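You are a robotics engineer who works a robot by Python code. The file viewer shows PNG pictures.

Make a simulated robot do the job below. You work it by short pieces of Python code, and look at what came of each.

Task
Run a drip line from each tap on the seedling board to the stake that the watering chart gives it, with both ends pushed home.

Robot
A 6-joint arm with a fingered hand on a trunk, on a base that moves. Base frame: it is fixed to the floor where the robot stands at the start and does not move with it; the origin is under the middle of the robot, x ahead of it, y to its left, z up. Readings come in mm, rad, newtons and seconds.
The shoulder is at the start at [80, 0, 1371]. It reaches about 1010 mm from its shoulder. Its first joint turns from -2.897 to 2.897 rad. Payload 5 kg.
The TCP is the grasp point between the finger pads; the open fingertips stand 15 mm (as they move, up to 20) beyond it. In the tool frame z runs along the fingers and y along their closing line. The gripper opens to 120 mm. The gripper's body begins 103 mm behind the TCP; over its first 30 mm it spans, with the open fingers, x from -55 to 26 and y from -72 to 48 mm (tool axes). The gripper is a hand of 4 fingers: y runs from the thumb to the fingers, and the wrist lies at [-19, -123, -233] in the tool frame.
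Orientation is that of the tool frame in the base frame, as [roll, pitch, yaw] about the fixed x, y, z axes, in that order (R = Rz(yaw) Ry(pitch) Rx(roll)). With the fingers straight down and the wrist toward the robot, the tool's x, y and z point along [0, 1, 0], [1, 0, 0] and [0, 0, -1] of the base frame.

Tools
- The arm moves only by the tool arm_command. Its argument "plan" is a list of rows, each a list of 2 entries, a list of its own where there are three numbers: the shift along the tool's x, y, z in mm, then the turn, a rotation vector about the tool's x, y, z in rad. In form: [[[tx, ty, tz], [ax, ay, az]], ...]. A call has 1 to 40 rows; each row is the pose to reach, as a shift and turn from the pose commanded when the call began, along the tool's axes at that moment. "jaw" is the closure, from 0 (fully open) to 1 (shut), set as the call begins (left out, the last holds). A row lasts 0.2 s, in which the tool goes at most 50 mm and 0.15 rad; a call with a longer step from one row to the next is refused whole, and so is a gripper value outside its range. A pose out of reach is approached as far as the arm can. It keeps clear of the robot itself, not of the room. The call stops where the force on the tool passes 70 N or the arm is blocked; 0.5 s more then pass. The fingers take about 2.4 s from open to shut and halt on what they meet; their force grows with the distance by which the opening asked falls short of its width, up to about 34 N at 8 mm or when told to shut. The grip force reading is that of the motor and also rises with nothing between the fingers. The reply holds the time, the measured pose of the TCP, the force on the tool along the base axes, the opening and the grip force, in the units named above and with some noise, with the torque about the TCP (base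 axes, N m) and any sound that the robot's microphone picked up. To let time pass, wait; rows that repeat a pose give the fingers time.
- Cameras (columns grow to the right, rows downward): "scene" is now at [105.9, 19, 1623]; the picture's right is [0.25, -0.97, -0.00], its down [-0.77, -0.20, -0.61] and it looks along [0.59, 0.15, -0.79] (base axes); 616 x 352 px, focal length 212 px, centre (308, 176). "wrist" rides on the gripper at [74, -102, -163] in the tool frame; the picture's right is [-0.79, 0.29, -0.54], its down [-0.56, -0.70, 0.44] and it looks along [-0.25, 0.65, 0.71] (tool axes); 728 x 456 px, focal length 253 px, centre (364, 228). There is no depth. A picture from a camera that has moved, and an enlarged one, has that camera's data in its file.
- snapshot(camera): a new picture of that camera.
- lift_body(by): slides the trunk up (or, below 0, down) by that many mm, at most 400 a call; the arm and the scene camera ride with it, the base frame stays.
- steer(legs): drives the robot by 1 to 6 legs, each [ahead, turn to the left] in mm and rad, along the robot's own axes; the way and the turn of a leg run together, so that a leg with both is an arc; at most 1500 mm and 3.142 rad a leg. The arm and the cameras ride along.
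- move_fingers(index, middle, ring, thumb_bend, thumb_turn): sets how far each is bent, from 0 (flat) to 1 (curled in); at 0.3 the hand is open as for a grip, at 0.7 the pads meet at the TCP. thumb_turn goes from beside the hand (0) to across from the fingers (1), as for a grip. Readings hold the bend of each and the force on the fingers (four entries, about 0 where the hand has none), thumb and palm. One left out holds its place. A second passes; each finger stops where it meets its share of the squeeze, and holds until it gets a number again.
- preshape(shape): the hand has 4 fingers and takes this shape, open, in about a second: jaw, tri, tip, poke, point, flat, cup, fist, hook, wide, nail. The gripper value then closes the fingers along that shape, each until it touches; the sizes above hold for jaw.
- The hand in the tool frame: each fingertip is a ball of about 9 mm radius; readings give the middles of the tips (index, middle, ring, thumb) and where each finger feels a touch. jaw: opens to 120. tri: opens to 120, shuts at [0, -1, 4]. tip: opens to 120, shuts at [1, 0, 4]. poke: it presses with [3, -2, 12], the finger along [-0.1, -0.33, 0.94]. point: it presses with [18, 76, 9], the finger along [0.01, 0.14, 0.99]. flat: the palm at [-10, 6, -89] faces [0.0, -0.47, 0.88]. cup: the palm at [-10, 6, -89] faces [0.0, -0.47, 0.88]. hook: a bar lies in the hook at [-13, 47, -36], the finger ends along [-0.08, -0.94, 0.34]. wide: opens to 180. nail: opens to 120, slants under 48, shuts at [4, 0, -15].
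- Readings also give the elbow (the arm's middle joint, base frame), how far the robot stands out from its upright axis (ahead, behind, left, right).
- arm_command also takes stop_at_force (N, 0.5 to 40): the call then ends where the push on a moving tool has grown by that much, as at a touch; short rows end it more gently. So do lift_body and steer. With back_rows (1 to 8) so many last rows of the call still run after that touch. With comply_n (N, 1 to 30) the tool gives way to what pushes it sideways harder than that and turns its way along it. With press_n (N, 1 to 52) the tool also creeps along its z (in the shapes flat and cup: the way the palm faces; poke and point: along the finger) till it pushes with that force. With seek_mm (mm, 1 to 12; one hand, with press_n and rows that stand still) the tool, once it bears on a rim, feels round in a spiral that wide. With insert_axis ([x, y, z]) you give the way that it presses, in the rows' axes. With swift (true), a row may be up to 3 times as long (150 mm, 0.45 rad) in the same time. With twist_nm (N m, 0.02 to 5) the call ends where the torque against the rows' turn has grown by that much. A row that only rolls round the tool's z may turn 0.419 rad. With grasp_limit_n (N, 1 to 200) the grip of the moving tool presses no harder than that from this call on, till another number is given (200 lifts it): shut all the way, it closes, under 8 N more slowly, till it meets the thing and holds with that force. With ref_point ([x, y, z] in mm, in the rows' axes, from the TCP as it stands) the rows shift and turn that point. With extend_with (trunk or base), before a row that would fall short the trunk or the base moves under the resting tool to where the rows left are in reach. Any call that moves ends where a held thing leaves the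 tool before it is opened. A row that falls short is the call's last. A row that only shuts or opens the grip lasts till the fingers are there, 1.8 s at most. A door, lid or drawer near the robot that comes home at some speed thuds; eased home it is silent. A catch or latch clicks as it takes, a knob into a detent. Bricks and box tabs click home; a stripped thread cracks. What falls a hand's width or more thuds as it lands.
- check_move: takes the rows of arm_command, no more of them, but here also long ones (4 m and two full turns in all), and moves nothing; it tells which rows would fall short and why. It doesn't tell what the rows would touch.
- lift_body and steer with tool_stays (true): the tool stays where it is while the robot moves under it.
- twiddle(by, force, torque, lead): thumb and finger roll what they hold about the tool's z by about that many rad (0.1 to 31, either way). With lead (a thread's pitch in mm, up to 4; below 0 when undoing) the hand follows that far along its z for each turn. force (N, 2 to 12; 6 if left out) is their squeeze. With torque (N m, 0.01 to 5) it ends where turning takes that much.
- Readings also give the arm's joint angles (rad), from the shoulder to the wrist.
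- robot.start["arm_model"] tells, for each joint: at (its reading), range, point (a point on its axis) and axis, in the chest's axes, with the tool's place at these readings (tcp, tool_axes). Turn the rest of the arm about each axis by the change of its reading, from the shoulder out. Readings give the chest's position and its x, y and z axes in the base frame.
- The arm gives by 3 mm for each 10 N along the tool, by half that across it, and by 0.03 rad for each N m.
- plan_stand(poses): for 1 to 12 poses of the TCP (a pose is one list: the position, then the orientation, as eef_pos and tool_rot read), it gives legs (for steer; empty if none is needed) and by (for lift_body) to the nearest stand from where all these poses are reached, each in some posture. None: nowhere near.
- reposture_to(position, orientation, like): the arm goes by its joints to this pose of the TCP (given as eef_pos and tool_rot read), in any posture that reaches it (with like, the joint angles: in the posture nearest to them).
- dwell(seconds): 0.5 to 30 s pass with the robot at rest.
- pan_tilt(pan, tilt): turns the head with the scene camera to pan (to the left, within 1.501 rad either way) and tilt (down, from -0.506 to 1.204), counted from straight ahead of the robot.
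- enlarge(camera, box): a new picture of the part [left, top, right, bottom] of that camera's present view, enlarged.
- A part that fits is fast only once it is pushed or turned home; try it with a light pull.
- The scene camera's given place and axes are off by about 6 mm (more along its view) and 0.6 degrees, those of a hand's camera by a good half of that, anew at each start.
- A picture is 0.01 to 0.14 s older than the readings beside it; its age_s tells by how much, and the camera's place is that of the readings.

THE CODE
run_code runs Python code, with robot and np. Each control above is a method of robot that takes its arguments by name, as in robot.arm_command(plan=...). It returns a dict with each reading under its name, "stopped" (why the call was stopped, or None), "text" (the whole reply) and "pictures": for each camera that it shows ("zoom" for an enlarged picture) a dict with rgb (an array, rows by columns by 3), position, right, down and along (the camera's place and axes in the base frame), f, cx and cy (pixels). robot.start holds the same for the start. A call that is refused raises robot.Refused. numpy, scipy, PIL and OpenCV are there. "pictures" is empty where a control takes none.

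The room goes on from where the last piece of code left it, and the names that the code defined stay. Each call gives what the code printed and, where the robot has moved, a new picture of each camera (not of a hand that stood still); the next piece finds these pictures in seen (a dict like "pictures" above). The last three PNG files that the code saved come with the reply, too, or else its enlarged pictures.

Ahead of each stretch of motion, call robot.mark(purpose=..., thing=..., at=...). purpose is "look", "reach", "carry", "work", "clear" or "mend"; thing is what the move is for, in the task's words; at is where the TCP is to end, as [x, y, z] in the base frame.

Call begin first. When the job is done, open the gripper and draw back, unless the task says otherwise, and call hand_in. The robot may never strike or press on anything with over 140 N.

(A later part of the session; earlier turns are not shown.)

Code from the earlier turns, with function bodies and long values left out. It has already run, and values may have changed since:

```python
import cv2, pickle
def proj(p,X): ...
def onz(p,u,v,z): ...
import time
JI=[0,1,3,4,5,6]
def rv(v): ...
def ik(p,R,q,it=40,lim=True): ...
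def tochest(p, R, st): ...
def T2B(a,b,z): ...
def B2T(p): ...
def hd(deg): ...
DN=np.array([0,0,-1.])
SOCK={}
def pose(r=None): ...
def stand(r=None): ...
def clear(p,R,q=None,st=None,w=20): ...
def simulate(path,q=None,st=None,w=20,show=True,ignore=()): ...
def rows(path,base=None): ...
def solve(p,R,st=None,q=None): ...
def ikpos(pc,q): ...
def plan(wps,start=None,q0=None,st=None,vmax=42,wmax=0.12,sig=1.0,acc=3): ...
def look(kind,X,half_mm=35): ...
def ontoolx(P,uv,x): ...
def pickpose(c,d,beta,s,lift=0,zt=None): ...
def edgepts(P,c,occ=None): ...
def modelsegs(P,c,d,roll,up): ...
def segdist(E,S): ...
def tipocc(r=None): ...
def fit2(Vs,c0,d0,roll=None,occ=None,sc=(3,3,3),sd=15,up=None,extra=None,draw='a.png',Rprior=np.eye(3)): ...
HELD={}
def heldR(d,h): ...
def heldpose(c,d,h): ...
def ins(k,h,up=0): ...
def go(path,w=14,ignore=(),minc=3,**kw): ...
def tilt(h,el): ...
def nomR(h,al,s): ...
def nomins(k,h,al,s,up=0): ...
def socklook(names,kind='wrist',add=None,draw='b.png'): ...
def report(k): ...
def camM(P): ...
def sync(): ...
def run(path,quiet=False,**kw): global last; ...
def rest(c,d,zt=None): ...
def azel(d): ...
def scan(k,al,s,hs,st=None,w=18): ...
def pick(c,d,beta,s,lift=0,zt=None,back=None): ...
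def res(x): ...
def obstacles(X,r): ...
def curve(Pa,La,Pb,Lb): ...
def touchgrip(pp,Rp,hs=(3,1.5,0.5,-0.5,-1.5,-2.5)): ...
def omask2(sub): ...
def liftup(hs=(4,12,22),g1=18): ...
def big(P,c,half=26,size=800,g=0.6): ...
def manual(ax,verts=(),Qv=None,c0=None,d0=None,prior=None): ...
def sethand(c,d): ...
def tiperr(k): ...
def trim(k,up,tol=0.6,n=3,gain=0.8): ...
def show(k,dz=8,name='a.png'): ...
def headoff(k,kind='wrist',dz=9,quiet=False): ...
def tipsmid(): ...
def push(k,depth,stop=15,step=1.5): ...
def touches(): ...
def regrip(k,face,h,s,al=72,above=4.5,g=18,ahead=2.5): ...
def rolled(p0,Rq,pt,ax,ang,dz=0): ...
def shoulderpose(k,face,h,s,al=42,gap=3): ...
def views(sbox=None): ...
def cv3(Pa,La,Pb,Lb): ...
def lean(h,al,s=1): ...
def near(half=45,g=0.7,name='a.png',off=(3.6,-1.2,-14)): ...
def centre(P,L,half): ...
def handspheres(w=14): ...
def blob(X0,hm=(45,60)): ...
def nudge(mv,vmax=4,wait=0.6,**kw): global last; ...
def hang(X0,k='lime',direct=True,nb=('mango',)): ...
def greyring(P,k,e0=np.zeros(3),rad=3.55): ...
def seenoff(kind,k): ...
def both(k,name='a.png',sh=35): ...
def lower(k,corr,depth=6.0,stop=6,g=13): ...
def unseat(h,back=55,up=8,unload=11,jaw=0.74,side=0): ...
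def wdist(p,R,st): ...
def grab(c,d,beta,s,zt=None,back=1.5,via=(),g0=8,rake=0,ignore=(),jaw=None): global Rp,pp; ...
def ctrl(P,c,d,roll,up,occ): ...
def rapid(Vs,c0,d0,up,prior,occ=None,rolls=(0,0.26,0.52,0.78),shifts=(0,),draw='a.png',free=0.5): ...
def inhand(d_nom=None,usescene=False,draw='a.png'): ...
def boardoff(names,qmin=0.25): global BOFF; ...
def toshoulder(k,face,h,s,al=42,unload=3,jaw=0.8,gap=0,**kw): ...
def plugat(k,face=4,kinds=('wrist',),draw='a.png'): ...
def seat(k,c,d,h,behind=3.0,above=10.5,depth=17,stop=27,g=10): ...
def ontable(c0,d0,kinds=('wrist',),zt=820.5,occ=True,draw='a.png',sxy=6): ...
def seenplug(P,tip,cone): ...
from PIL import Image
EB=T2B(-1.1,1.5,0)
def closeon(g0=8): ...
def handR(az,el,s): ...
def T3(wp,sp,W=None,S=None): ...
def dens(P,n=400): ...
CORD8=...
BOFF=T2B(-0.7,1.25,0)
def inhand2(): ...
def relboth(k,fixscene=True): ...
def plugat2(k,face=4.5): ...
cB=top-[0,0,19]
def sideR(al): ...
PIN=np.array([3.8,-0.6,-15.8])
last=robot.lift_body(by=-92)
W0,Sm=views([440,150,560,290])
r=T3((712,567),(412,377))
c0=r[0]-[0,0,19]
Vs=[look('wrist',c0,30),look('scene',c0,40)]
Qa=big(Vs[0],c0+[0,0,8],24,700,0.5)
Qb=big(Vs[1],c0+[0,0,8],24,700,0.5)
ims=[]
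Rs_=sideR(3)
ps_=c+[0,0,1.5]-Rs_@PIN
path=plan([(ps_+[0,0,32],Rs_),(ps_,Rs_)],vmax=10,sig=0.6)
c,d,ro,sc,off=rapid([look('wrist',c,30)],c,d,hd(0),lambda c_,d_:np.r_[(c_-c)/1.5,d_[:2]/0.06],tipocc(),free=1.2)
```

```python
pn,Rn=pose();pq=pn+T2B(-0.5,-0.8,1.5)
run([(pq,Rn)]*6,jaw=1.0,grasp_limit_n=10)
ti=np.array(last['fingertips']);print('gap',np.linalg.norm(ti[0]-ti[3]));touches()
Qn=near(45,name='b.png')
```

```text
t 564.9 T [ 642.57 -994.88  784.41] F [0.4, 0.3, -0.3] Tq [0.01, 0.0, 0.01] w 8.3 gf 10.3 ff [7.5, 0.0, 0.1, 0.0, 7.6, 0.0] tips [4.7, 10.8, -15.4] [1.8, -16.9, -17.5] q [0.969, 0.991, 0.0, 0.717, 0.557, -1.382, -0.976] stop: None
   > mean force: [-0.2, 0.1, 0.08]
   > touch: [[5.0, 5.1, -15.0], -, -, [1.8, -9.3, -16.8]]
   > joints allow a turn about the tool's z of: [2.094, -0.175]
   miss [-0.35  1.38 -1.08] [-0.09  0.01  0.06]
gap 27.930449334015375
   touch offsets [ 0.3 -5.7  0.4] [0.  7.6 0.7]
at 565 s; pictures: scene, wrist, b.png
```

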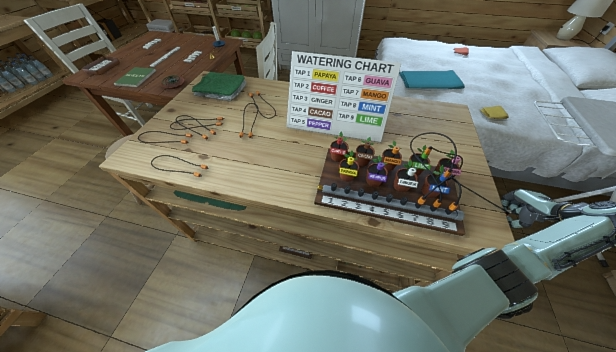

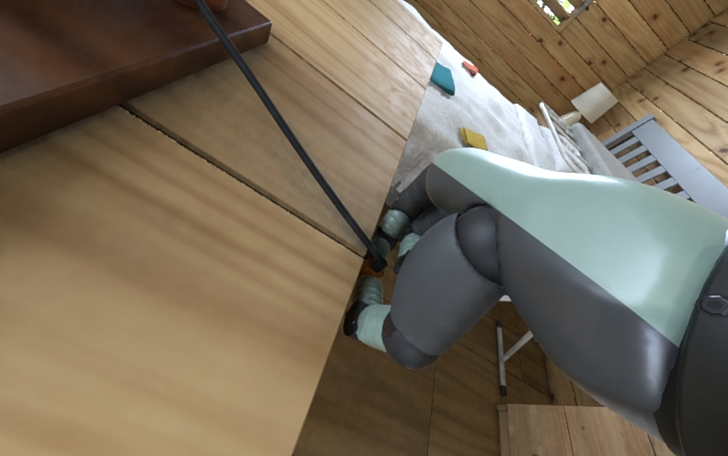

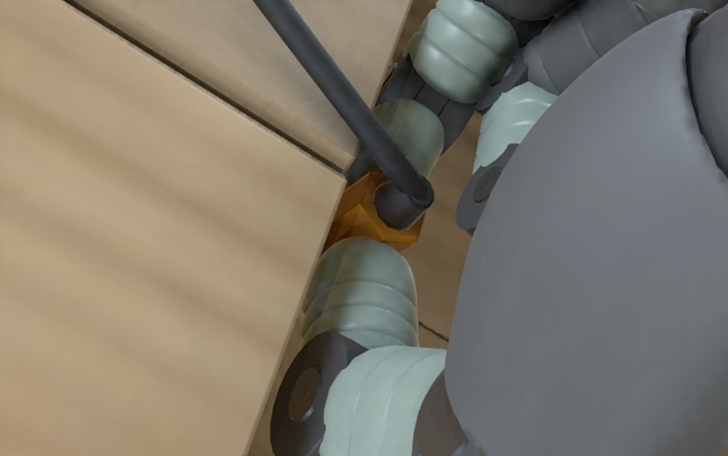

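```python
m=(np.array(last['fingertips'][0])+last['fingertips'][3])/2;P0=tipsmid();a0=B2T(P0)[0]
W_=[(-992.5,815,4),(-991,832,7),(-986,836.5,9),(-975,836.5,10),(-962,836.5,10)]
path=plan([(T2B(a0,b_,z_)-sideR(al)@m,sideR(al)) for b_,z_,al in W_],vmax=7,sig=0.5)
go(path,w=14,ignore=('table',),grasp_limit_n=10)
def fitheld(al,s=-1,usescene=False):
    m=(np.array(last['fingertips'][0])+last['fingertips'][3])/2;p,R=pose();best=None
    d0=np.array([s*np.sin(np.radians(al)),0,np.cos(np.radians(al))]);n=np.array([-s*d0[2],0,s*d0[0]]);c0=m+[0,1,0]+d0*1.0
    Vs=[look('wrist',p+R@c0,28)]+([look('scene',p+R@c0,40)] if usescene else [])
    def prior(c,d):
        e=R.T@(c-p)-m;dt=R.T@d;return np.array([(e[1]-1.1)/0.5,(e@n)/2.0,e@d0/5,dt[1]/0.08,(dt@n)/0.3])
    c,d,ro,sc,off=rapid(Vs,p+R@c0,R@d0,R@n,prior,tipocc(),shifts=(-3,0,3),free=1.0)
    HELD.update(c=R.T@(c-p),d=R.T@d,roll=ro,Vs=Vs,off=off);dt=HELD['d']
    print('held c',HELD['c'],'rel. tips',HELD['c']-m,'alpha %.1f yaw %.1f roll %.0f score %.2f'%(np.degrees(np.arctan2(dt[0],dt[2])),np.degrees(np.arcsin(dt[1])),np.degrees(ro)%60,sc),'off',off,'tip',HELD['c']+20*dt)
print(B2T(tipsmid()))
fitheld(55,usescene=True)
```

```text
rows 11 ikerr 0.0 margin 0.47 dq 0.05 min|j6| 1.39 wd 730 qend [ 0.97  0.98  0.83  0.61 -1.54 -0.85] [('board', (124, 10)), ('t9', (133, 0)), ('pipe', (136, 0)), ('pot guava', (136, 10))]
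t 567.7 T [ 642.84 -962.09  818.94] F [-0.5, -0.3, -0.1] Tq [0.02, -0.02, 0.04] w 5.5 gf 10.1 ff [7.3, 0.0, 0.1, 0.1, 6.5, 0.0] tips [4.9, 9.3, -14.3] [3.5, -13.6, -18.0] q [0.969, 0.981, 0.0, 0.82, 0.616, -1.531, -0.853] stop: None
   > touch: [[4.1, 4.0, -14.1], -, -, [2.7, -8.0, -17.4]]
   > joints allow a turn about the tool's z of: [2.269, -0.175]
   miss [ 0.21  0.26 -0.79] [ 0.16 -0.27 -0.17]
[ 640.61 -960.76  835.57]
held c [  1.87  -1.12 -16.18] rel. tips [-2.33  1.03 -0.03] alpha -60.2 yaw -0.1 roll 17 score 0.57 off [ 0.32 -1.06] tip [-15.48  -1.16  -6.23]
at 568 s; pictures: scene, wrist, a.png
```

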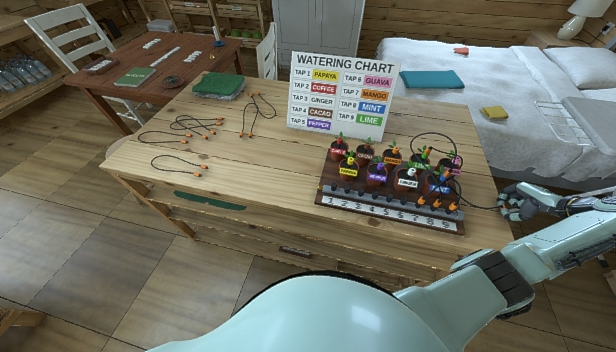

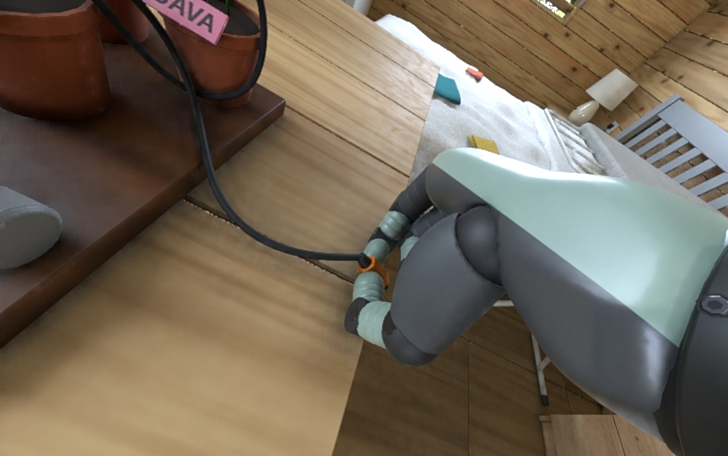

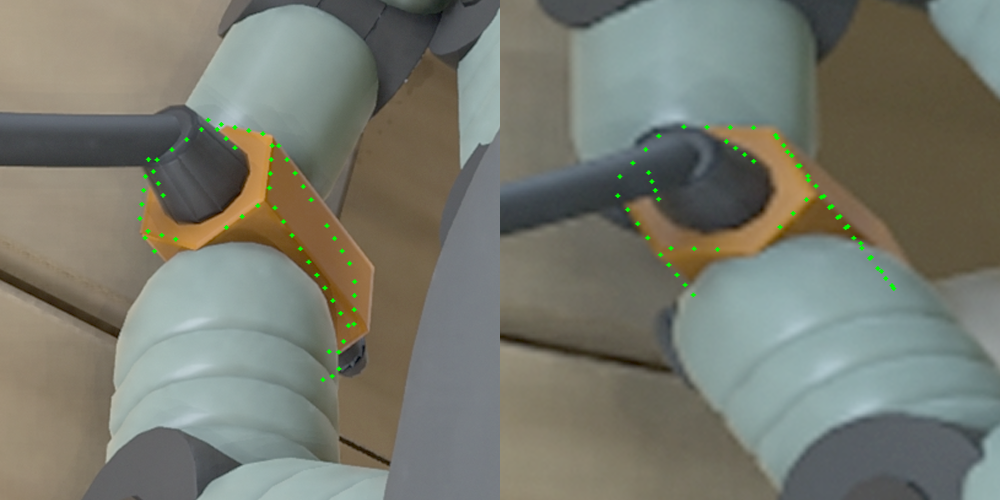

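```python
def fitheld(als,s=-1,usescene=False,yaws=(0,)):
    m=(np.array(last['fingertips'][0])+last['fingertips'][3])/2;p,R=pose();res=[]
    Vs=[look('wrist',p+R@m,30)]+([look('scene',p+R@m,42)] if usescene else [])
    for al in np.atleast_1d(als):
      for yw in yaws:
        d0=np.array([s*np.sin(np.radians(al)),np.sin(np.radians(yw)),np.cos(np.radians(al))]);d0/=np.linalg.norm(d0);n=np.array([-s*d0[2],0,s*d0[0]]);c0=m+[0,1,0]+d0*1.0
        def prior(c,d):
            e=R.T@(c-p)-m;dt=R.T@d;return np.array([(e[1]-1.1)/0.6,(e@n)/2.5,e@d0/5,dt[1]/0.1,(dt@n)/0.3])
        c,d,ro,sc,off=rapid(Vs,p+R@c0,R@d0,R@n,prior,tipocc(),shifts=(-2,1),free=1.0,draw=None);res.append((sc,c,d,ro,off,n,prior))
    sc,c,d,ro,off,n,prior=max(res,key=lambda t:t[0])
    c,d,ro,sc,off=rapid(Vs,c,d,R@n,prior,tipocc(),rolls=(ro,),free=1.0)
    HELD.update(c=R.T@(c-p),d=R.T@d,roll=ro,Vs=Vs,off=off);dt=HELD['d']
    print([round(r[0],2) for r in res],'held c',HELD['c'],'rel. tips',HELD['c']-m,'alpha %.1f yaw %.1f roll %.0f score %.2f'%(np.degrees(np.arctan2(dt[0],dt[2])),np.degrees(np.arcsin(dt[1])),np.degrees(ro)%60,sc),'off',off,'tip',HELD['c']+20*dt)
fitheld([58,66,73],usescene=True,yaws=(0,7))
```

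```text
[np.float64(0.62), np.float64(0.65), np.float64(0.62), np.float64(0.61), np.float64(0.54), np.float64(0.56)] held c [  1.59  -1.52 -17.87] rel. tips [-2.61  0.63 -1.72] alpha -65.9 yaw 1.6 roll 19 score 0.76 off [-0.37 -1.34] tip [-16.66  -0.97  -9.7 ]
at 568 s; pictures: a.png
```

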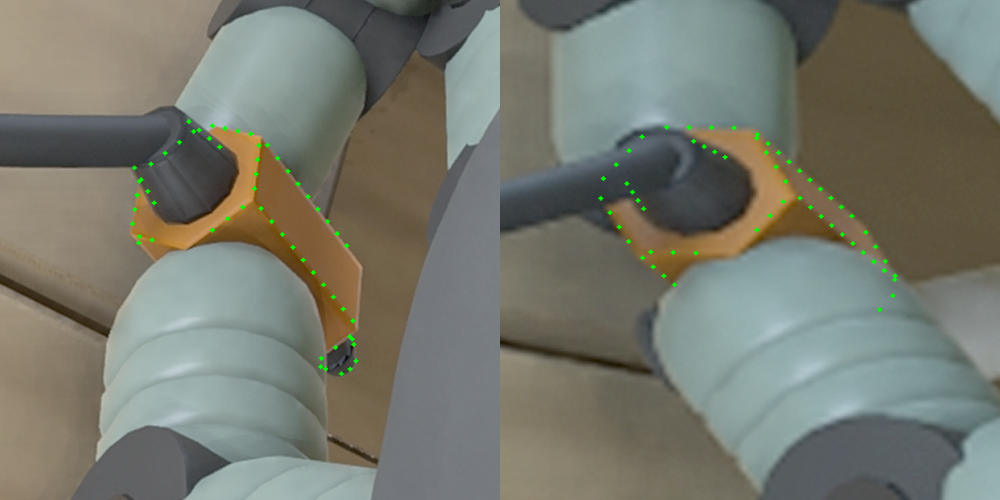

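```python
for h in (-28,-22,-18,-14,-10,-5):
    for up in (4.5,0):
        p,R=ins('mango',h,up);q=solve(p,R);o=clear(p,R,q,stand(),14);o.pop('mango')
        S=handspheres(14);Xs=p+S[:,:3]@R.T;dc=(np.linalg.norm(Xs[:,None]-CORD8[None],axis=2)-S[:,3:4]).min()
        print(h,up,q[JI],[(a,round(b)) for a,b in sorted(o.items(),key=lambda t:t[1]) if 'leaf' not in a][:3],'cord8',round(dc))
```

```text
-28 4.5 [-0.12  0.4   1.89 -1.13 -1.6   2.14] [('pepper', -6), ('papaya', 12), ('pot mango', 21)] cord8 18
-28 0 [-0.12  0.39  1.89 -1.13 -1.6   2.15] [('pepper', -10), ('papaya', 7), ('pot mango', 17)] cord8 22
-22 4.5 [-0.09  0.35  1.96 -1.04 -1.53  2.07] [('pepper', -4), ('ginger', 13), ('papaya', 16)] cord8 15
-22 0 [-0.09  0.35  1.96 -1.04 -1.53  2.08] [('pepper', -8), ('papaya', 12), ('ginger', 12)] cord8 20
-18 4.5 [-0.07  0.33  2.01 -0.98 -1.49  2.02] [('pepper', -2), ('ginger', 8), ('pot mango', 20)] cord8 15
-18 0 [-0.07  0.32  2.   -0.98 -1.48  2.03] [('pepper', -7), ('ginger', 7), ('pot mango', 17)] cord8 19
-14 4.5 [-0.05  0.3   2.05 -0.91 -1.44  1.97] [('pepper', 1), ('ginger', 3), ('pot mango', 20)] cord8 14
-14 0 [-0.05  0.3   2.04 -0.91 -1.43  1.98] [('pepper', -2), ('ginger', 1), ('pot mango', 16)] cord8 19
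-10 4.5 [-0.02  0.28  2.09 -0.83 -1.4   1.91] [('ginger', -1), ('pepper', 5), ('pot mango', 19)] cord8 14
-10 0 [-0.02  0.27  2.08 -0.83 -1.39  1.92] [('ginger', -3), ('pepper', 1), ('pot mango', 15)] cord8 18
-5 4.5 [ 0.02  0.25  2.12 -0.72 -1.34  1.84] [('ginger', -5), ('pepper', 8), ('pot mango', 18)] cord8 12
-5 0 [ 0.02  0.25  2.12 -0.72 -1.33  1.85] [('ginger', -7), ('pepper', 3), ('pot mango', 14)] cord8 16
at 568 s; pictures: none, as the robot has not moved
```

```python
def inst(k,h,up,tilt=0,off=None):
    """held plug's tip on the socket's axis, (up-9) over its top; the hand pitched down by tilt more than upright"""
    p,R=ins(k,h,up);tip=HELD['c']+20*HELD['d'];X=p+R@tip+(BOFF if off is None else off);R2=rv(hd(h+90)*np.radians(tilt))@R;return X-R2@tip,R2
def cl(p,R,k=None,w=14,n=3):
    o=clear(p,R,solve(p,R),stand(),w)
    return [(a,round(b,1)) for a,b in sorted(o.items(),key=lambda t:t[1]) if 'leaf' not in a and a!=k][:n]
for tilt in (0,3,5):
  for h in (-17,-15,-13):
    print(tilt,h,[cl(*inst('mango',h,up,tilt),'mango',n=2) for up in (9,5)])
```

```text
0 -17 [[('pepper', np.float64(2.1)), ('ginger', np.float64(9.5))], [('pepper', np.float64(-1.6)), ('ginger', np.float64(7.7))]]
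0 -15 [[('pepper', np.float64(3.5)), ('ginger', np.float64(7.3))], [('pepper', np.float64(0.0)), ('ginger', np.float64(5.2))]]
0 -13 [[('pepper', np.float64(5.2)), ('ginger', np.float64(5.2))], [('pepper', np.float64(2.0)), ('ginger', np.float64(2.9))]]
3 -17 [[('pepper', np.float64(7.1)), ('ginger', np.float64(11.6))], [('pepper', np.float64(3.2)), ('ginger', np.float64(9.3))]]
3 -15 [[('pepper', np.float64(8.1)), ('ginger', np.float64(9.6))], [('pepper', np.float64(4.5)), ('ginger', np.float64(7.1))]]
3 -13 [[('ginger', np.float64(7.8)), ('pepper', np.float64(9.5))], [('ginger', np.float64(5.0)), ('pepper', np.float64(6.0))]]
5 -17 [[('pepper', np.float64(10.4)), ('ginger', np.float64(13.1))], [('pepper', np.float64(6.5)), ('ginger', np.float64(10.6))]]
5 -15 [[('ginger', np.float64(11.3)), ('pepper', np.float64(11.3))], [('pepper', np.float64(7.5)), ('ginger', np.float64(8.5))]]
5 -13 [[('ginger', np.float64(9.7)), ('pepper', np.float64(12.5))], [('ginger', np.float64(6.7)), ('pepper', np.float64(8.9))]]
at 568 s; pictures: none, as the robot has not moved
```

```python
BOFF=EB.copy();H=-14
pm,Rm=inst('mango',H,17,2)
Rmid=inst('mango',-35,17,8)[1]
path=plan([(T2B(636,-955,870),None),(T2B(585,-915,1010),None),(T2B(520,-800,1120),None),(T2B(520,-650,1130),Rmid,'j'),(T2B(590,-545,1060),inst('mango',-25,17,5)[1]),(pm+T2B(-50,28,16),Rm),(pm+[0,0,5],Rm),(pm,Rm)],vmax=38,wmax=0.13,sig=0.8)
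q,e,mm,wo=simulate(path,w=14,ignore=('table',));print(robot.check_move(plan=rows(path))['text'].split('\n')[0])
S=handspheres(14);qq=np.array(last['joint angles'])
for p,R in path[::2]:
    qq=ik(*tochest(p,R,stand()),qq)[0];Xs=p+S[:,:3]@R.T
    print(np.round(B2T(p)),np.round(azel(R[:,2])),'x',np.round(azel(R[:,0])),qq[JI],round((np.linalg.norm(Xs[:,None]-CORD8[None],axis=2)-S[:,3:4]).min()))
```

```text
rows 31 ikerr 4.8 margin 0.00 dq 0.21 min|j6| 1.50 wd 701 qend [-0.05  0.34  2.06 -0.89 -1.5   1.91] [('leaf ginger', (3, 30)), ('leaf pepper', (10, 29)), ('pepper', (14, 28)), ('ginger', (14, 30))]
every row is in reach
[ 642. -961.  825.] [ 83. -82.] x [89.  8.] [ 0.97  0.93  0.94  0.6  -1.55 -0.82] 179
[ 636. -955.  862.] [-45. -87.] x [82. -2.] [ 0.93  0.8   1.33  0.45 -1.58 -0.67] 142
[ 620. -943.  914.] [-77. -79.] x [69. -9.] [ 0.87  0.72  1.64  0.24 -1.63 -0.47] 113
[ 602. -929.  962.] [-78. -75.] x [ 54. -10.] [ 0.81  0.69  1.86  0.03 -1.68 -0.27] 100
[ 585. -913. 1006.] [-72. -71.] x [40. -8.] [ 0.76  0.67  2.01 -0.16 -1.73 -0.07] 105
[ 567. -883. 1040.] [-64. -66.] x [28. -1.] [ 0.68  0.64  2.17 -0.36 -1.78  0.11] 113
[ 549. -851. 1071.] [-55. -61.] x [18.  9.] [ 0.6   0.62  2.3  -0.54 -1.82  0.29] 131
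[ 532. -821. 1099.] [-49. -54.] x [10. 21.] [ 0.51  0.62  2.41 -0.71 -1.87  0.46] 136
[ 521. -784. 1119.] [-44. -47.] x [ 1. 33.] [ 0.4   0.63  2.49 -0.9  -1.91  0.64] 138
[ 520. -731. 1125.] [-38. -41.] x [-10.  45.] [ 0.23  0.63  2.54 -1.11 -1.96  0.84] 133
[ 521. -673. 1127.] [-35. -35.] x [-28.  55.] [ 0.03  0.64  2.56 -1.32 -2.01  1.06] 138
[ 548. -609. 1102.] [-31. -31.] x [-34.  59.] [-0.16  0.55  2.52 -1.39 -2.    1.32] 120
[ 588. -559. 1063.] [-25. -29.] x [-29.  61.] [-0.27  0.44  2.44 -1.32 -1.94  1.55] 93
[ 645. -558. 1015.] [-19. -27.] x [-23.  62.] [-0.2   0.33  2.33 -1.09 -1.77  1.75] 46
[ 706. -580.  977.] [-14. -26.] x [-18.  64.] [-0.1   0.31  2.17 -0.93 -1.57  1.87] 8
[ 738. -597.  964.] [-14. -26.] x [-18.  64.] [-0.05  0.34  2.06 -0.89 -1.5   1.91] 0
at 568 s; pictures: scene, wrist
```

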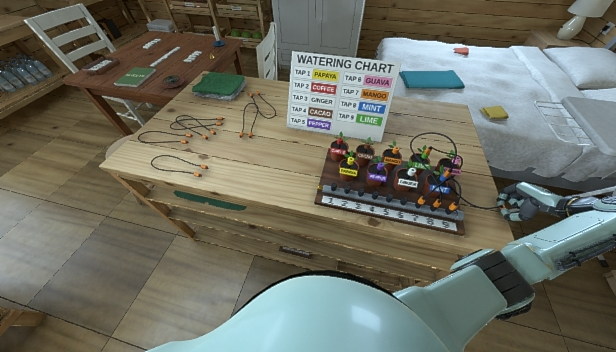

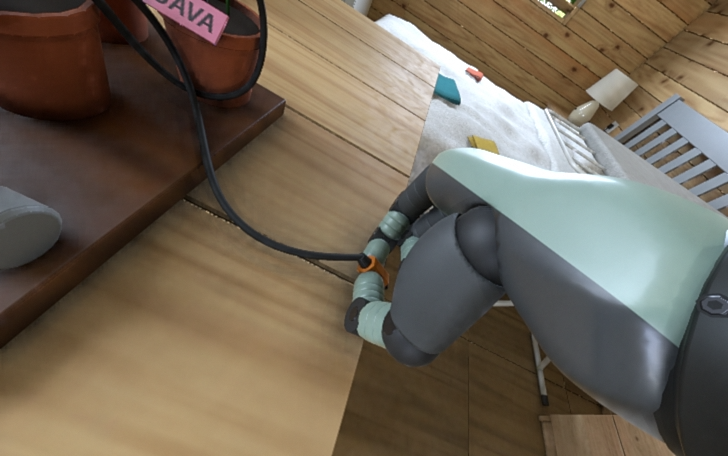

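```python
robot.mark(purpose='carry',thing='drip line end to the mango stake',at=pm.round().tolist())
pm,Rm=inst('mango',H,19,2);Rmid=inst('mango',-35,17,2)[1]
path=plan([(T2B(638,-955,870),None),(T2B(600,-915,1010),None),(T2B(565,-800,1115),None),(T2B(560,-650,1120),Rmid,'j'),(T2B(610,-550,1050),inst('mango',-24,17,2)[1]),(pm+T2B(-50,26,12),Rm),(pm,Rm)],vmax=38,wmax=0.13,sig=0.8)
go(path+[path[-1]],w=14,ignore=('table','leaf ginger','leaf pepper'),grasp_limit_n=20)
fitheld([66],usescene=False)
W0,Sm=views([365,120,485,240])
```

```text
rows 31 ikerr 0.0 margin 0.08 dq 0.20 min|j6| 1.50 wd 702 qend [-0.05  0.34  2.07 -0.89 -1.5   1.9 ] [('pepper', (13, 27)), ('ginger', (16, 30)), ('mango', (18, 30)), ('leaf mango', (27, 30))]
t 574.1 T [ 742.22 -599.41  965.23] F [-0.1, 0.0, -0.3] Tq [0.0, -0.02, 0.02] w 2.1 gf 20.0 ff [19.0, 0.0, 0.1, 0.0, 18.7, 0.1] tips [6.4, 8.9, -14.5] [0.8, -13.6, -16.5] q [-0.045, 0.351, 0.0, 2.053, -0.892, -1.503, 1.901] stop: None
   > touch: [[5.1, 6.0, -14.2], -, -, [1.8, -6.9, -16.1]]
   > joints allow a turn about the tool's z of: [0.873, -1.396]
   miss [ 4.67 -2.9  -0.64] [-0.2   0.22 -0.34]
[np.float64(0.46)] held c [  1.45  -0.99 -17.48] rel. tips [-2.15  1.36 -1.98] alpha -66.6 yaw 7.1 roll 17 score 0.70 off [0. 0.] tip [-16.76   1.49  -9.58]
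at 574 s; pictures: scene, wrist, a.png, w.png, s.png
```

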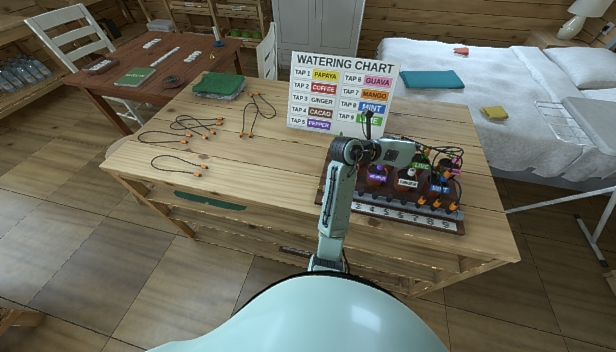

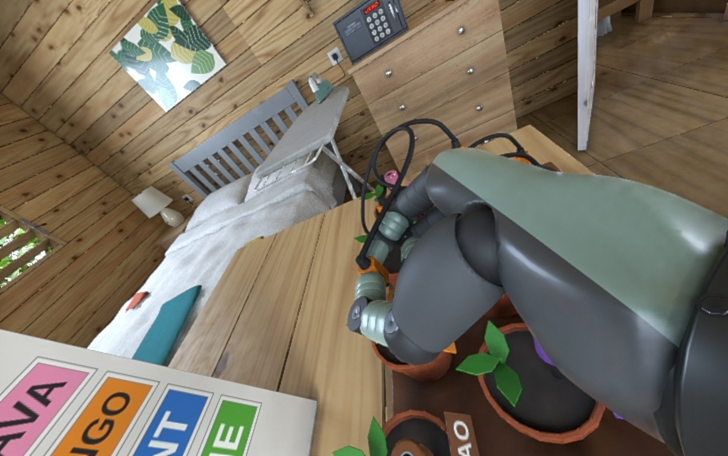

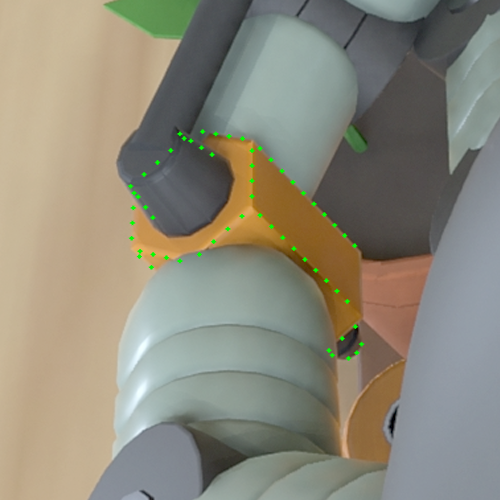

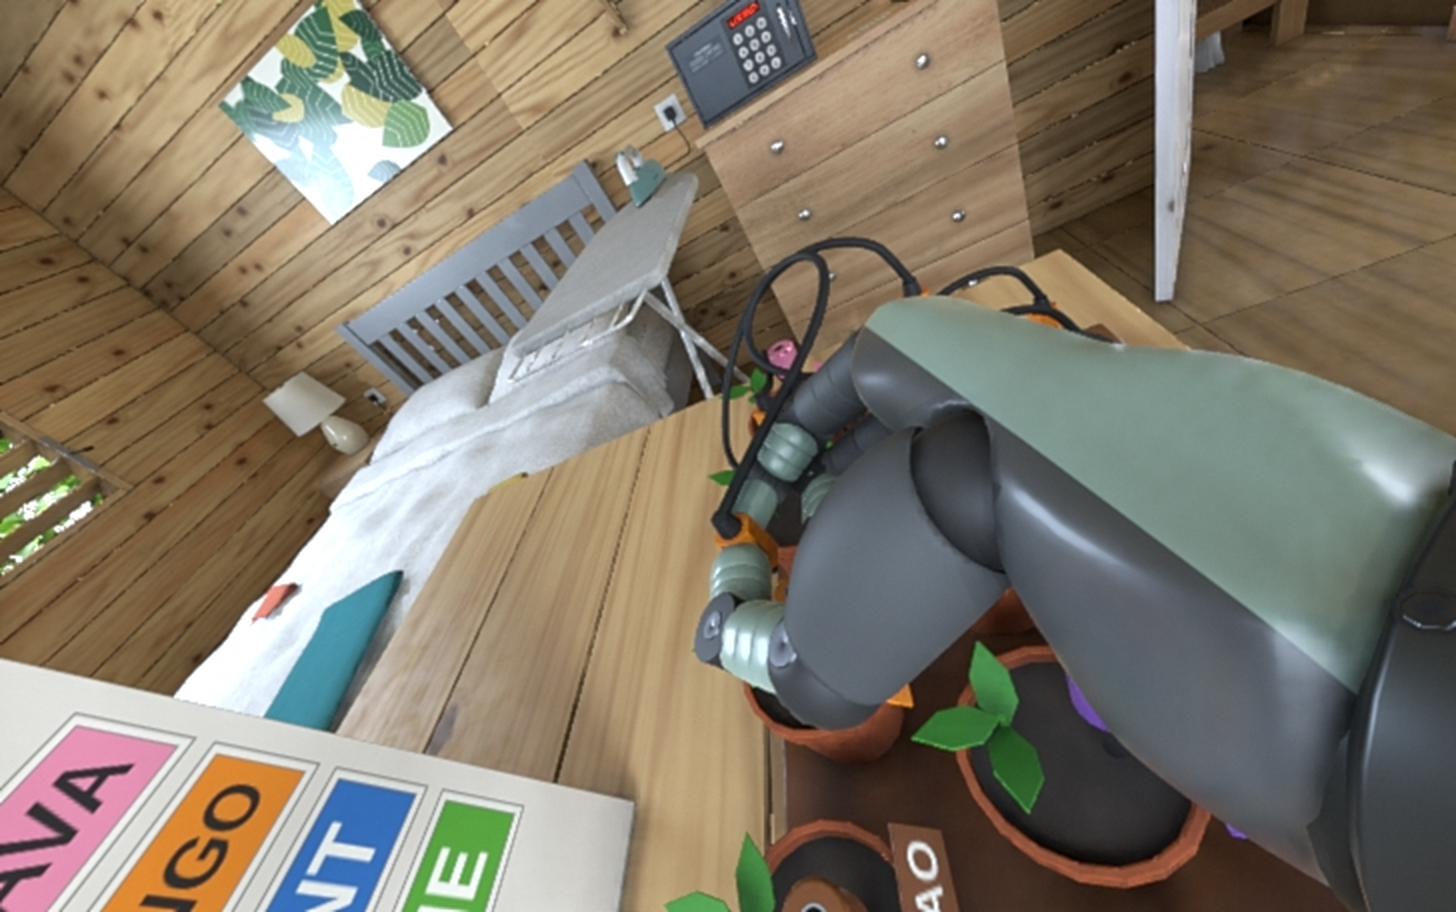

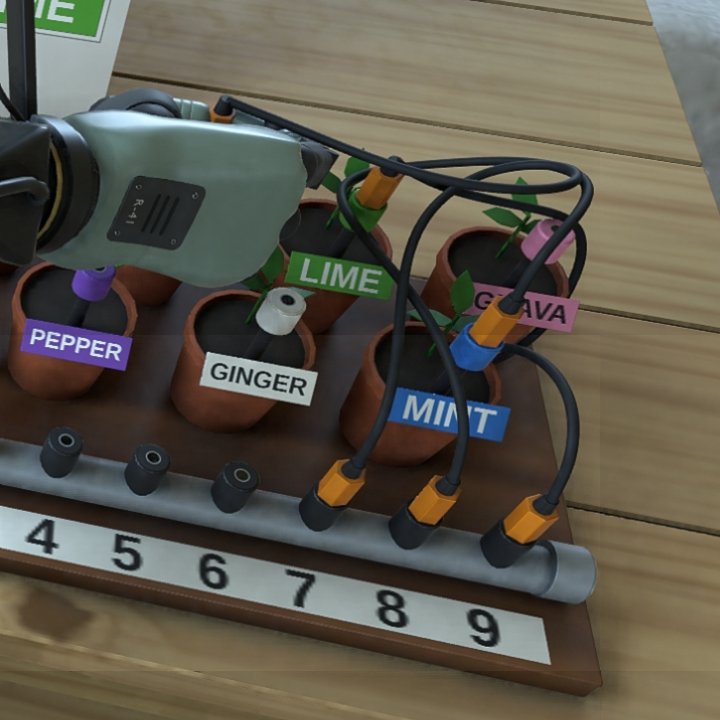

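```python
print('tiperr',B2T(tiperr('mango')),np.round(azel(pose()[1]@HELD['d']),1))
for h in (-14,-17,-20):
    print(h,[cl(*inst('mango',h,up,2),'mango',n=2) for up in (9,5)])
X=SOCK['mango'];Qa=big(look('wrist',X,25),X+[0,0,3],18,800,0.6);im=Qa['show'].copy()
for r_ in (3.15,10.3):
    for t in np.arange(0,6.28,0.2): u=proj(Qa,X+BOFF+r_*np.array([np.cos(t),np.sin(t),0]));cv2.circle(im,(int(u[0]),int(u[1])),2,(255,0,0),-1)
Image.fromarray(im).save('b.png')
print(greyring(look('wrist',X,16),'mango',BOFF),greyring(look('wrist',SOCK['cacao'],16),'cacao',BOFF),BOFF)
```

```text
tiperr [ 4.06 -5.21  9.22] [-131.9  -83.6]
-14 [[('pepper', np.float64(5.1)), ('ginger', np.float64(9.3))], [('pepper', np.float64(1.3)), ('ginger', np.float64(7.9))]]
-17 [[('pepper', np.float64(4.0)), ('ginger', np.float64(13.1))], [('pepper', np.float64(0.0)), ('ginger', np.float64(11.9))]]
-20 [[('pepper', np.float64(2.3)), ('ginger', np.float64(17.1))], [('pepper', np.float64(-0.6)), ('ginger', np.float64(16.0))]]
(array([-1.11,  1.05,  0.  ]), np.float64(0.0), np.float64(3.15)) (array([-1.  ,  0.51,  0.  ]), np.float64(0.5416666666666666), np.float64(3.058431580612069)) [-1.56  1.01  0.  ]
at 574 s; pictures: b.png
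```

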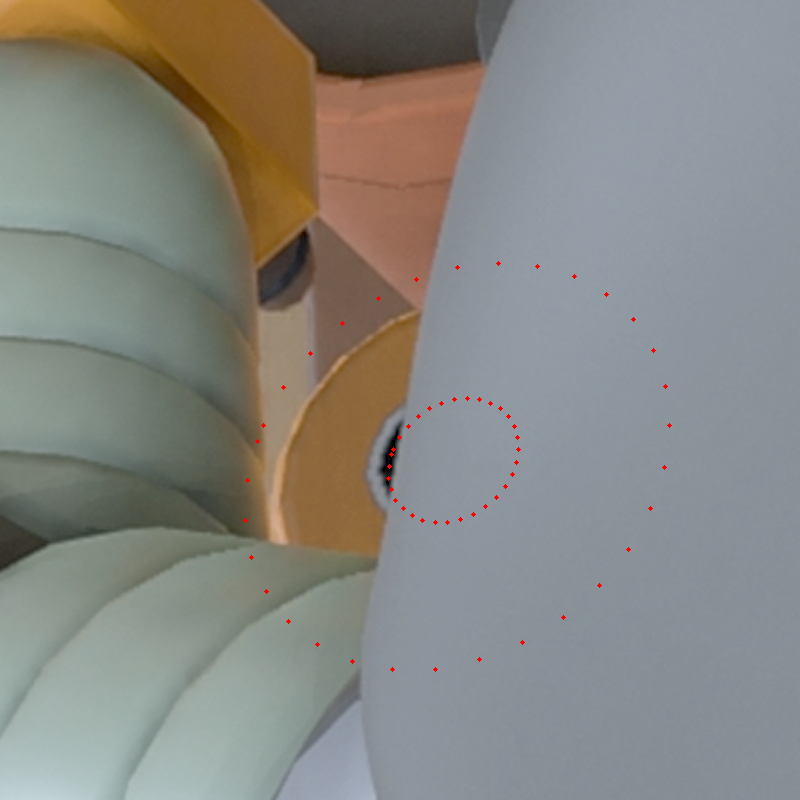

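```python
H=-12;BOFF=T2B(-0.8,1.2,0)
dsave=HELD['d'].copy();HELD['d']=dsave*[1,0.65,1];HELD['d']/=np.linalg.norm(HELD['d'])
pm,Rm=inst('mango',H,13.5,2)
path=plan([(pm+[0,0,2],Rm),(pm,Rm)],vmax=4,wmax=0.04,sig=0.3)
run(path+[path[-1]],jaw=1.0,grasp_limit_n=14)
fitheld([66],usescene=False,yaws=(2,6))
def ringshow(k,name='b.png',half=16):
    X=SOCK[k];Pw=look('wrist',X+[0,0,4],25);Qa=big(Pw,X+[0,0,4],half,800,0.6);im=Qa['show'].copy();p,R=pose()
    for r_ in (3.15,9.0):
        for t in np.arange(0,6.28,0.2): u=proj(Qa,X+BOFF+r_*np.array([np.cos(t),np.sin(t),0]));cv2.circle(im,(int(u[0]),int(u[1])),2,(255,0,0),-1)
    tip=p+R@(HELD['c']+20*HELD['d']);u=proj(Qa,tip);cv2.circle(im,(int(u[0]),int(u[1])),5,(0,255,0),1)
    tip[2]=X[2];u=proj(Qa,tip);cv2.circle(im,(int(u[0]),int(u[1])),4,(0,255,255),-1)
    Image.fromarray(im).save(name);e=greyring(Pw,k,BOFF);print('ring',B2T(e[0]),round(e[1],2),round(e[2],2));return e
e=ringshow('mango');print('tiperr',B2T(tiperr('mango')),np.round(azel(pose()[1]@HELD['d']),1))
```

```text
t 575.3 T [ 736.42 -594.33  962.44] F [-0.5, 0.3, 0.9] Tq [-0.02, 0.0, 0.0] w 0.3 gf 14.1 ff [16.8, 0.0, 0.1, 0.0, 16.7, 0.1] tips [5.5, 7.9, -14.1] [0.8, -13.6, -16.5] q [-0.038, 0.328, 0.0, 2.086, -0.846, -1.503, 1.93] stop: None
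   > touch: [[4.0, 5.5, -14.4], -, -, [1.7, -7.6, -15.2]]
   > joints allow a turn about the tool's z of: [0.873, -1.396]
   miss [-1.56  1.3   1.6 ] [-0.11 -0.14  0.07]
[np.float64(0.52), np.float64(0.55)] held c [  1.68  -1.91 -17.74] rel. tips [-1.47  0.94 -2.44] alpha -67.5 yaw 7.4 roll 22 score 0.55 off [0. 0.] tip [-16.65   0.67 -10.15]
ring [-1.16  1.89  0.  ] 0.65 3.21
tiperr [-2.02  1.29  6.5 ] [-147.2  -85.9]
at 575 s; pictures: scene, wrist, a.png, b.png
```

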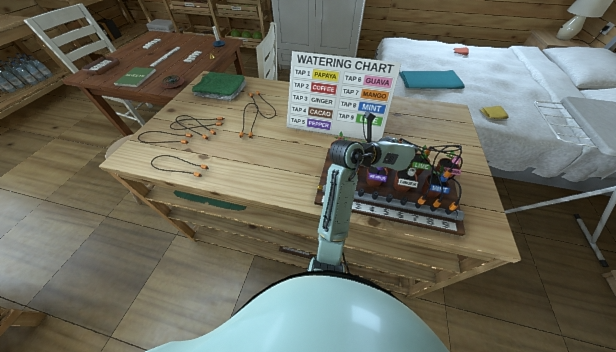

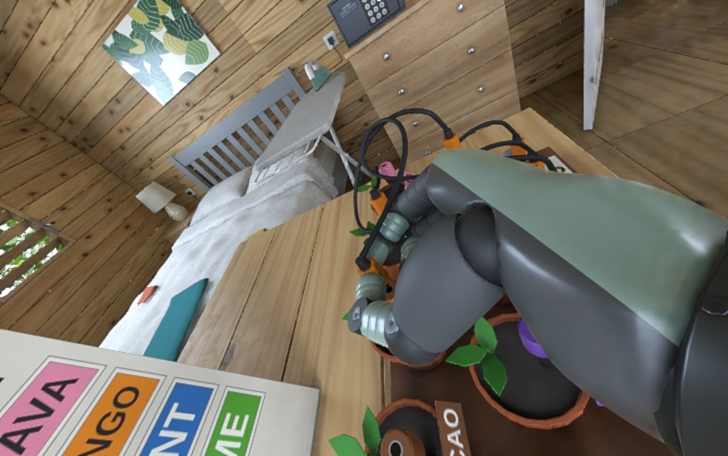

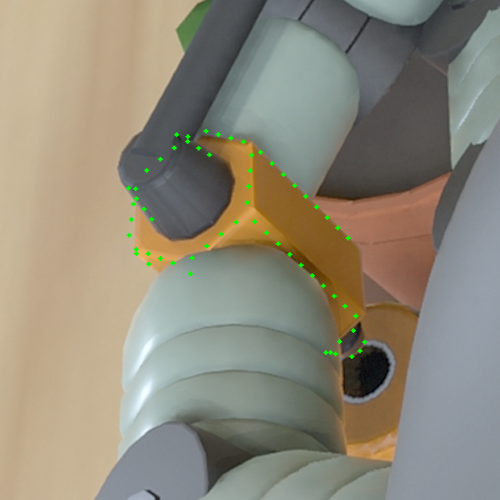

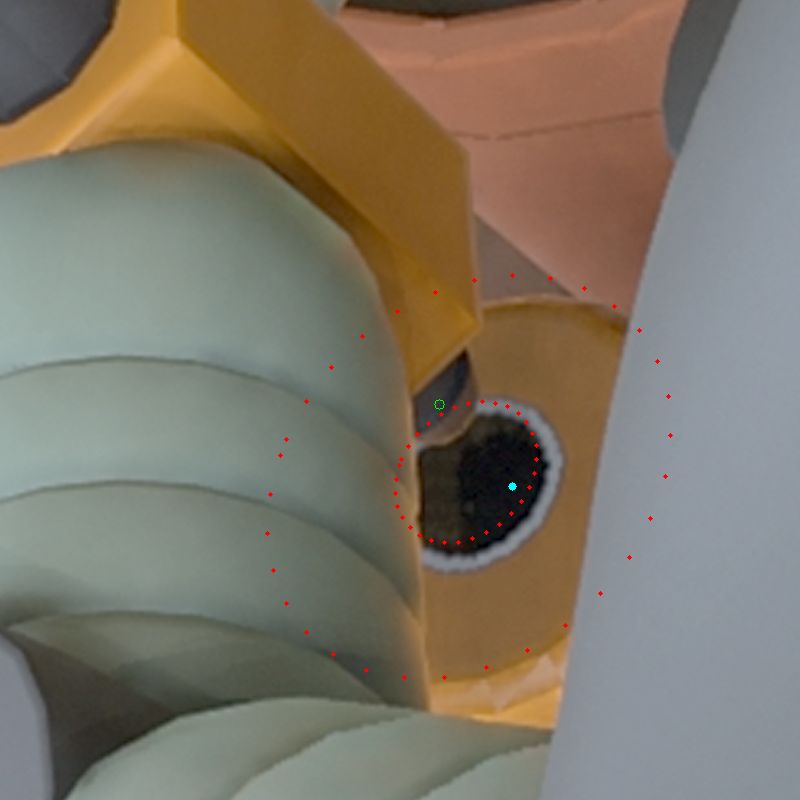

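```python
BOFF=e[0].copy();er=tiperr('mango');print(B2T(er))
robot.mark(purpose='work',thing='drip line end into the mango stake',at=(pose()[0]-[0,0,14]).round().tolist())
lower('mango',-er*[1,1,0]*1.0,depth=9,stop=7,g=14)
print(B2T(tipsmid()-SOCK['mango']-BOFF))
fitheld([66],usescene=False,yaws=(2,6));e2=ringshow('mango');print('tiperr',B2T(tiperr('mango')),np.round(azel(pose()[1]@HELD['d']),1))
```

```text
[-1.66  0.6   6.5 ]
t 577.6 T [ 736.88 -594.59  954.85] F [-1.0, -0.6, 2.3] Tq [-0.01, 0.03, 0.01] w 0.9 gf 13.8 ff [16.6, 0.0, 0.1, 0.0, 17.0, 0.1] tips [4.6, 8.3, -12.8] [1.8, -12.9, -17.0] q [-0.042, 0.318, 0.0, 2.073, -0.85, -1.491, 1.948] stop: stopped in row 9: the force on the tool changed by as much as was asked; the commanded pose now lies on the row's line, as far along as the tool got
   > touch: [[5.1, 5.3, -14.5], -, -, [1.7, -7.7, -16.7]]
   > joints allow a turn about the tool's z of: [0.873, -1.396]
   > stopped in row 9: the force on the tool changed by as much as was asked; the commanded pose now lies on the row's line, as far along as the tool got
   miss [-1.2   0.34  7.91] [ 0.03  0.12 -0.07]
tip [-1.22  0.37 -1.06]
[ 3.23  0.69 19.07]
[np.float64(0.51), np.float64(0.73)] held c [  1.56  -1.05 -16.67] rel. tips [-1.64  1.25 -1.77] alpha -67.4 yaw 7.0 roll 15 score 0.72 off [0. 0.] tip [-16.76   1.39  -9.03]
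ring [-1.21  0.67  0.  ] 0.14 3.15
tiperr [-0.45 -0.52 -1.7 ] [-151.5  -86.2]
at 578 s; pictures: scene, wrist, a.png, b.png
```

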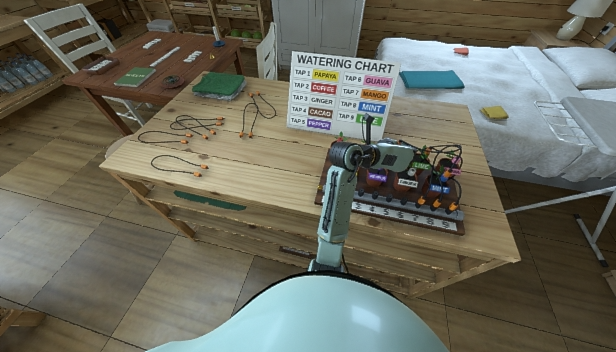

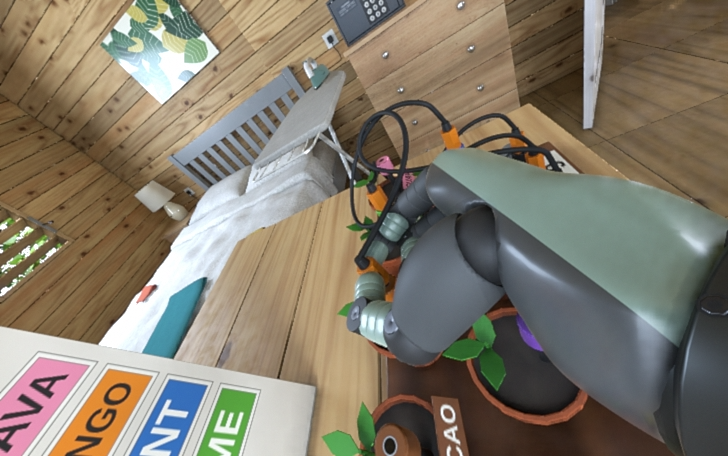

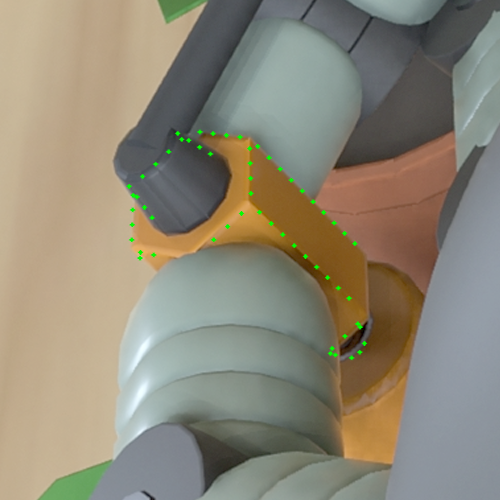

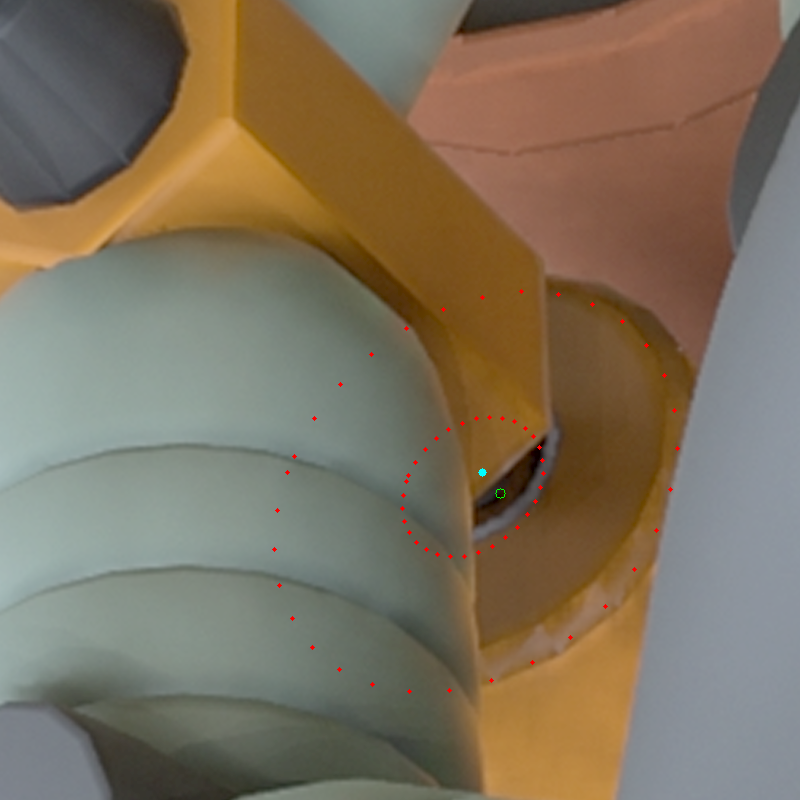

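```python
pn,Rn=pose();m=(np.array(last['fingertips'][0])+last['fingertips'][3])/2;P0=pn+Rn@m;path=[]
for f,dz in ((0.1,1.0),(0.3,2),(0.55,2.8),(0.8,3.4),(0.95,3.8),(1,4.0)):
    R=rv(hd(H+90)*np.radians(7*f))@Rn;path.append((P0+hd(-160)*1.2*f-[0,0,dz]-R@m,R))
run(path,stop_at_force=14,grasp_limit_n=18)
print(B2T(tipsmid()-SOCK['mango']-BOFF))
fitheld([60,66],usescene=False,yaws=(5,));e2=ringshow('mango');print('tiperr',B2T(tiperr('mango')),np.round(azel(pose()[1]@HELD['d']),1))
```

```text
t 579.0 T [ 737.88 -594.01  953.42] F [2.2, -0.3, 7.0] Tq [-0.03, 0.04, -0.03] w 1.2 gf 17.6 ff [23.7, 0.1, 0.0, 0.0, 21.6, 0.0] tips [5.4, 8.2, -14.0] [1.8, -12.9, -17.0] q [-0.033, 0.374, 0.0, 2.063, -0.822, -1.602, 1.84] stop: None
   > touch: [[3.7, 4.9, -13.2], -, -, [2.4, -7.3, -14.6]]
   > joints allow a turn about the tool's z of: [0.524, -3.84]
   miss [3.35 0.74 3.97] [-0.11 -0.51  0.15]
[ 5.07  1.13 19.6 ]
[np.float64(0.78), np.float64(0.77)] held c [  1.72  -0.77 -16.42] rel. tips [-1.88  1.58 -0.92] alpha -64.0 yaw 5.0 roll 16 score 0.74 off [0. 0.] tip [-16.18   0.95  -7.68]
ring [0.32 1.04 0.  ] 0.11 3.15
tiperr [ 0.9   0.32 -1.5 ] [174.7 -84. ]
at 579 s; pictures: scene, wrist, a.png, b.png
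```

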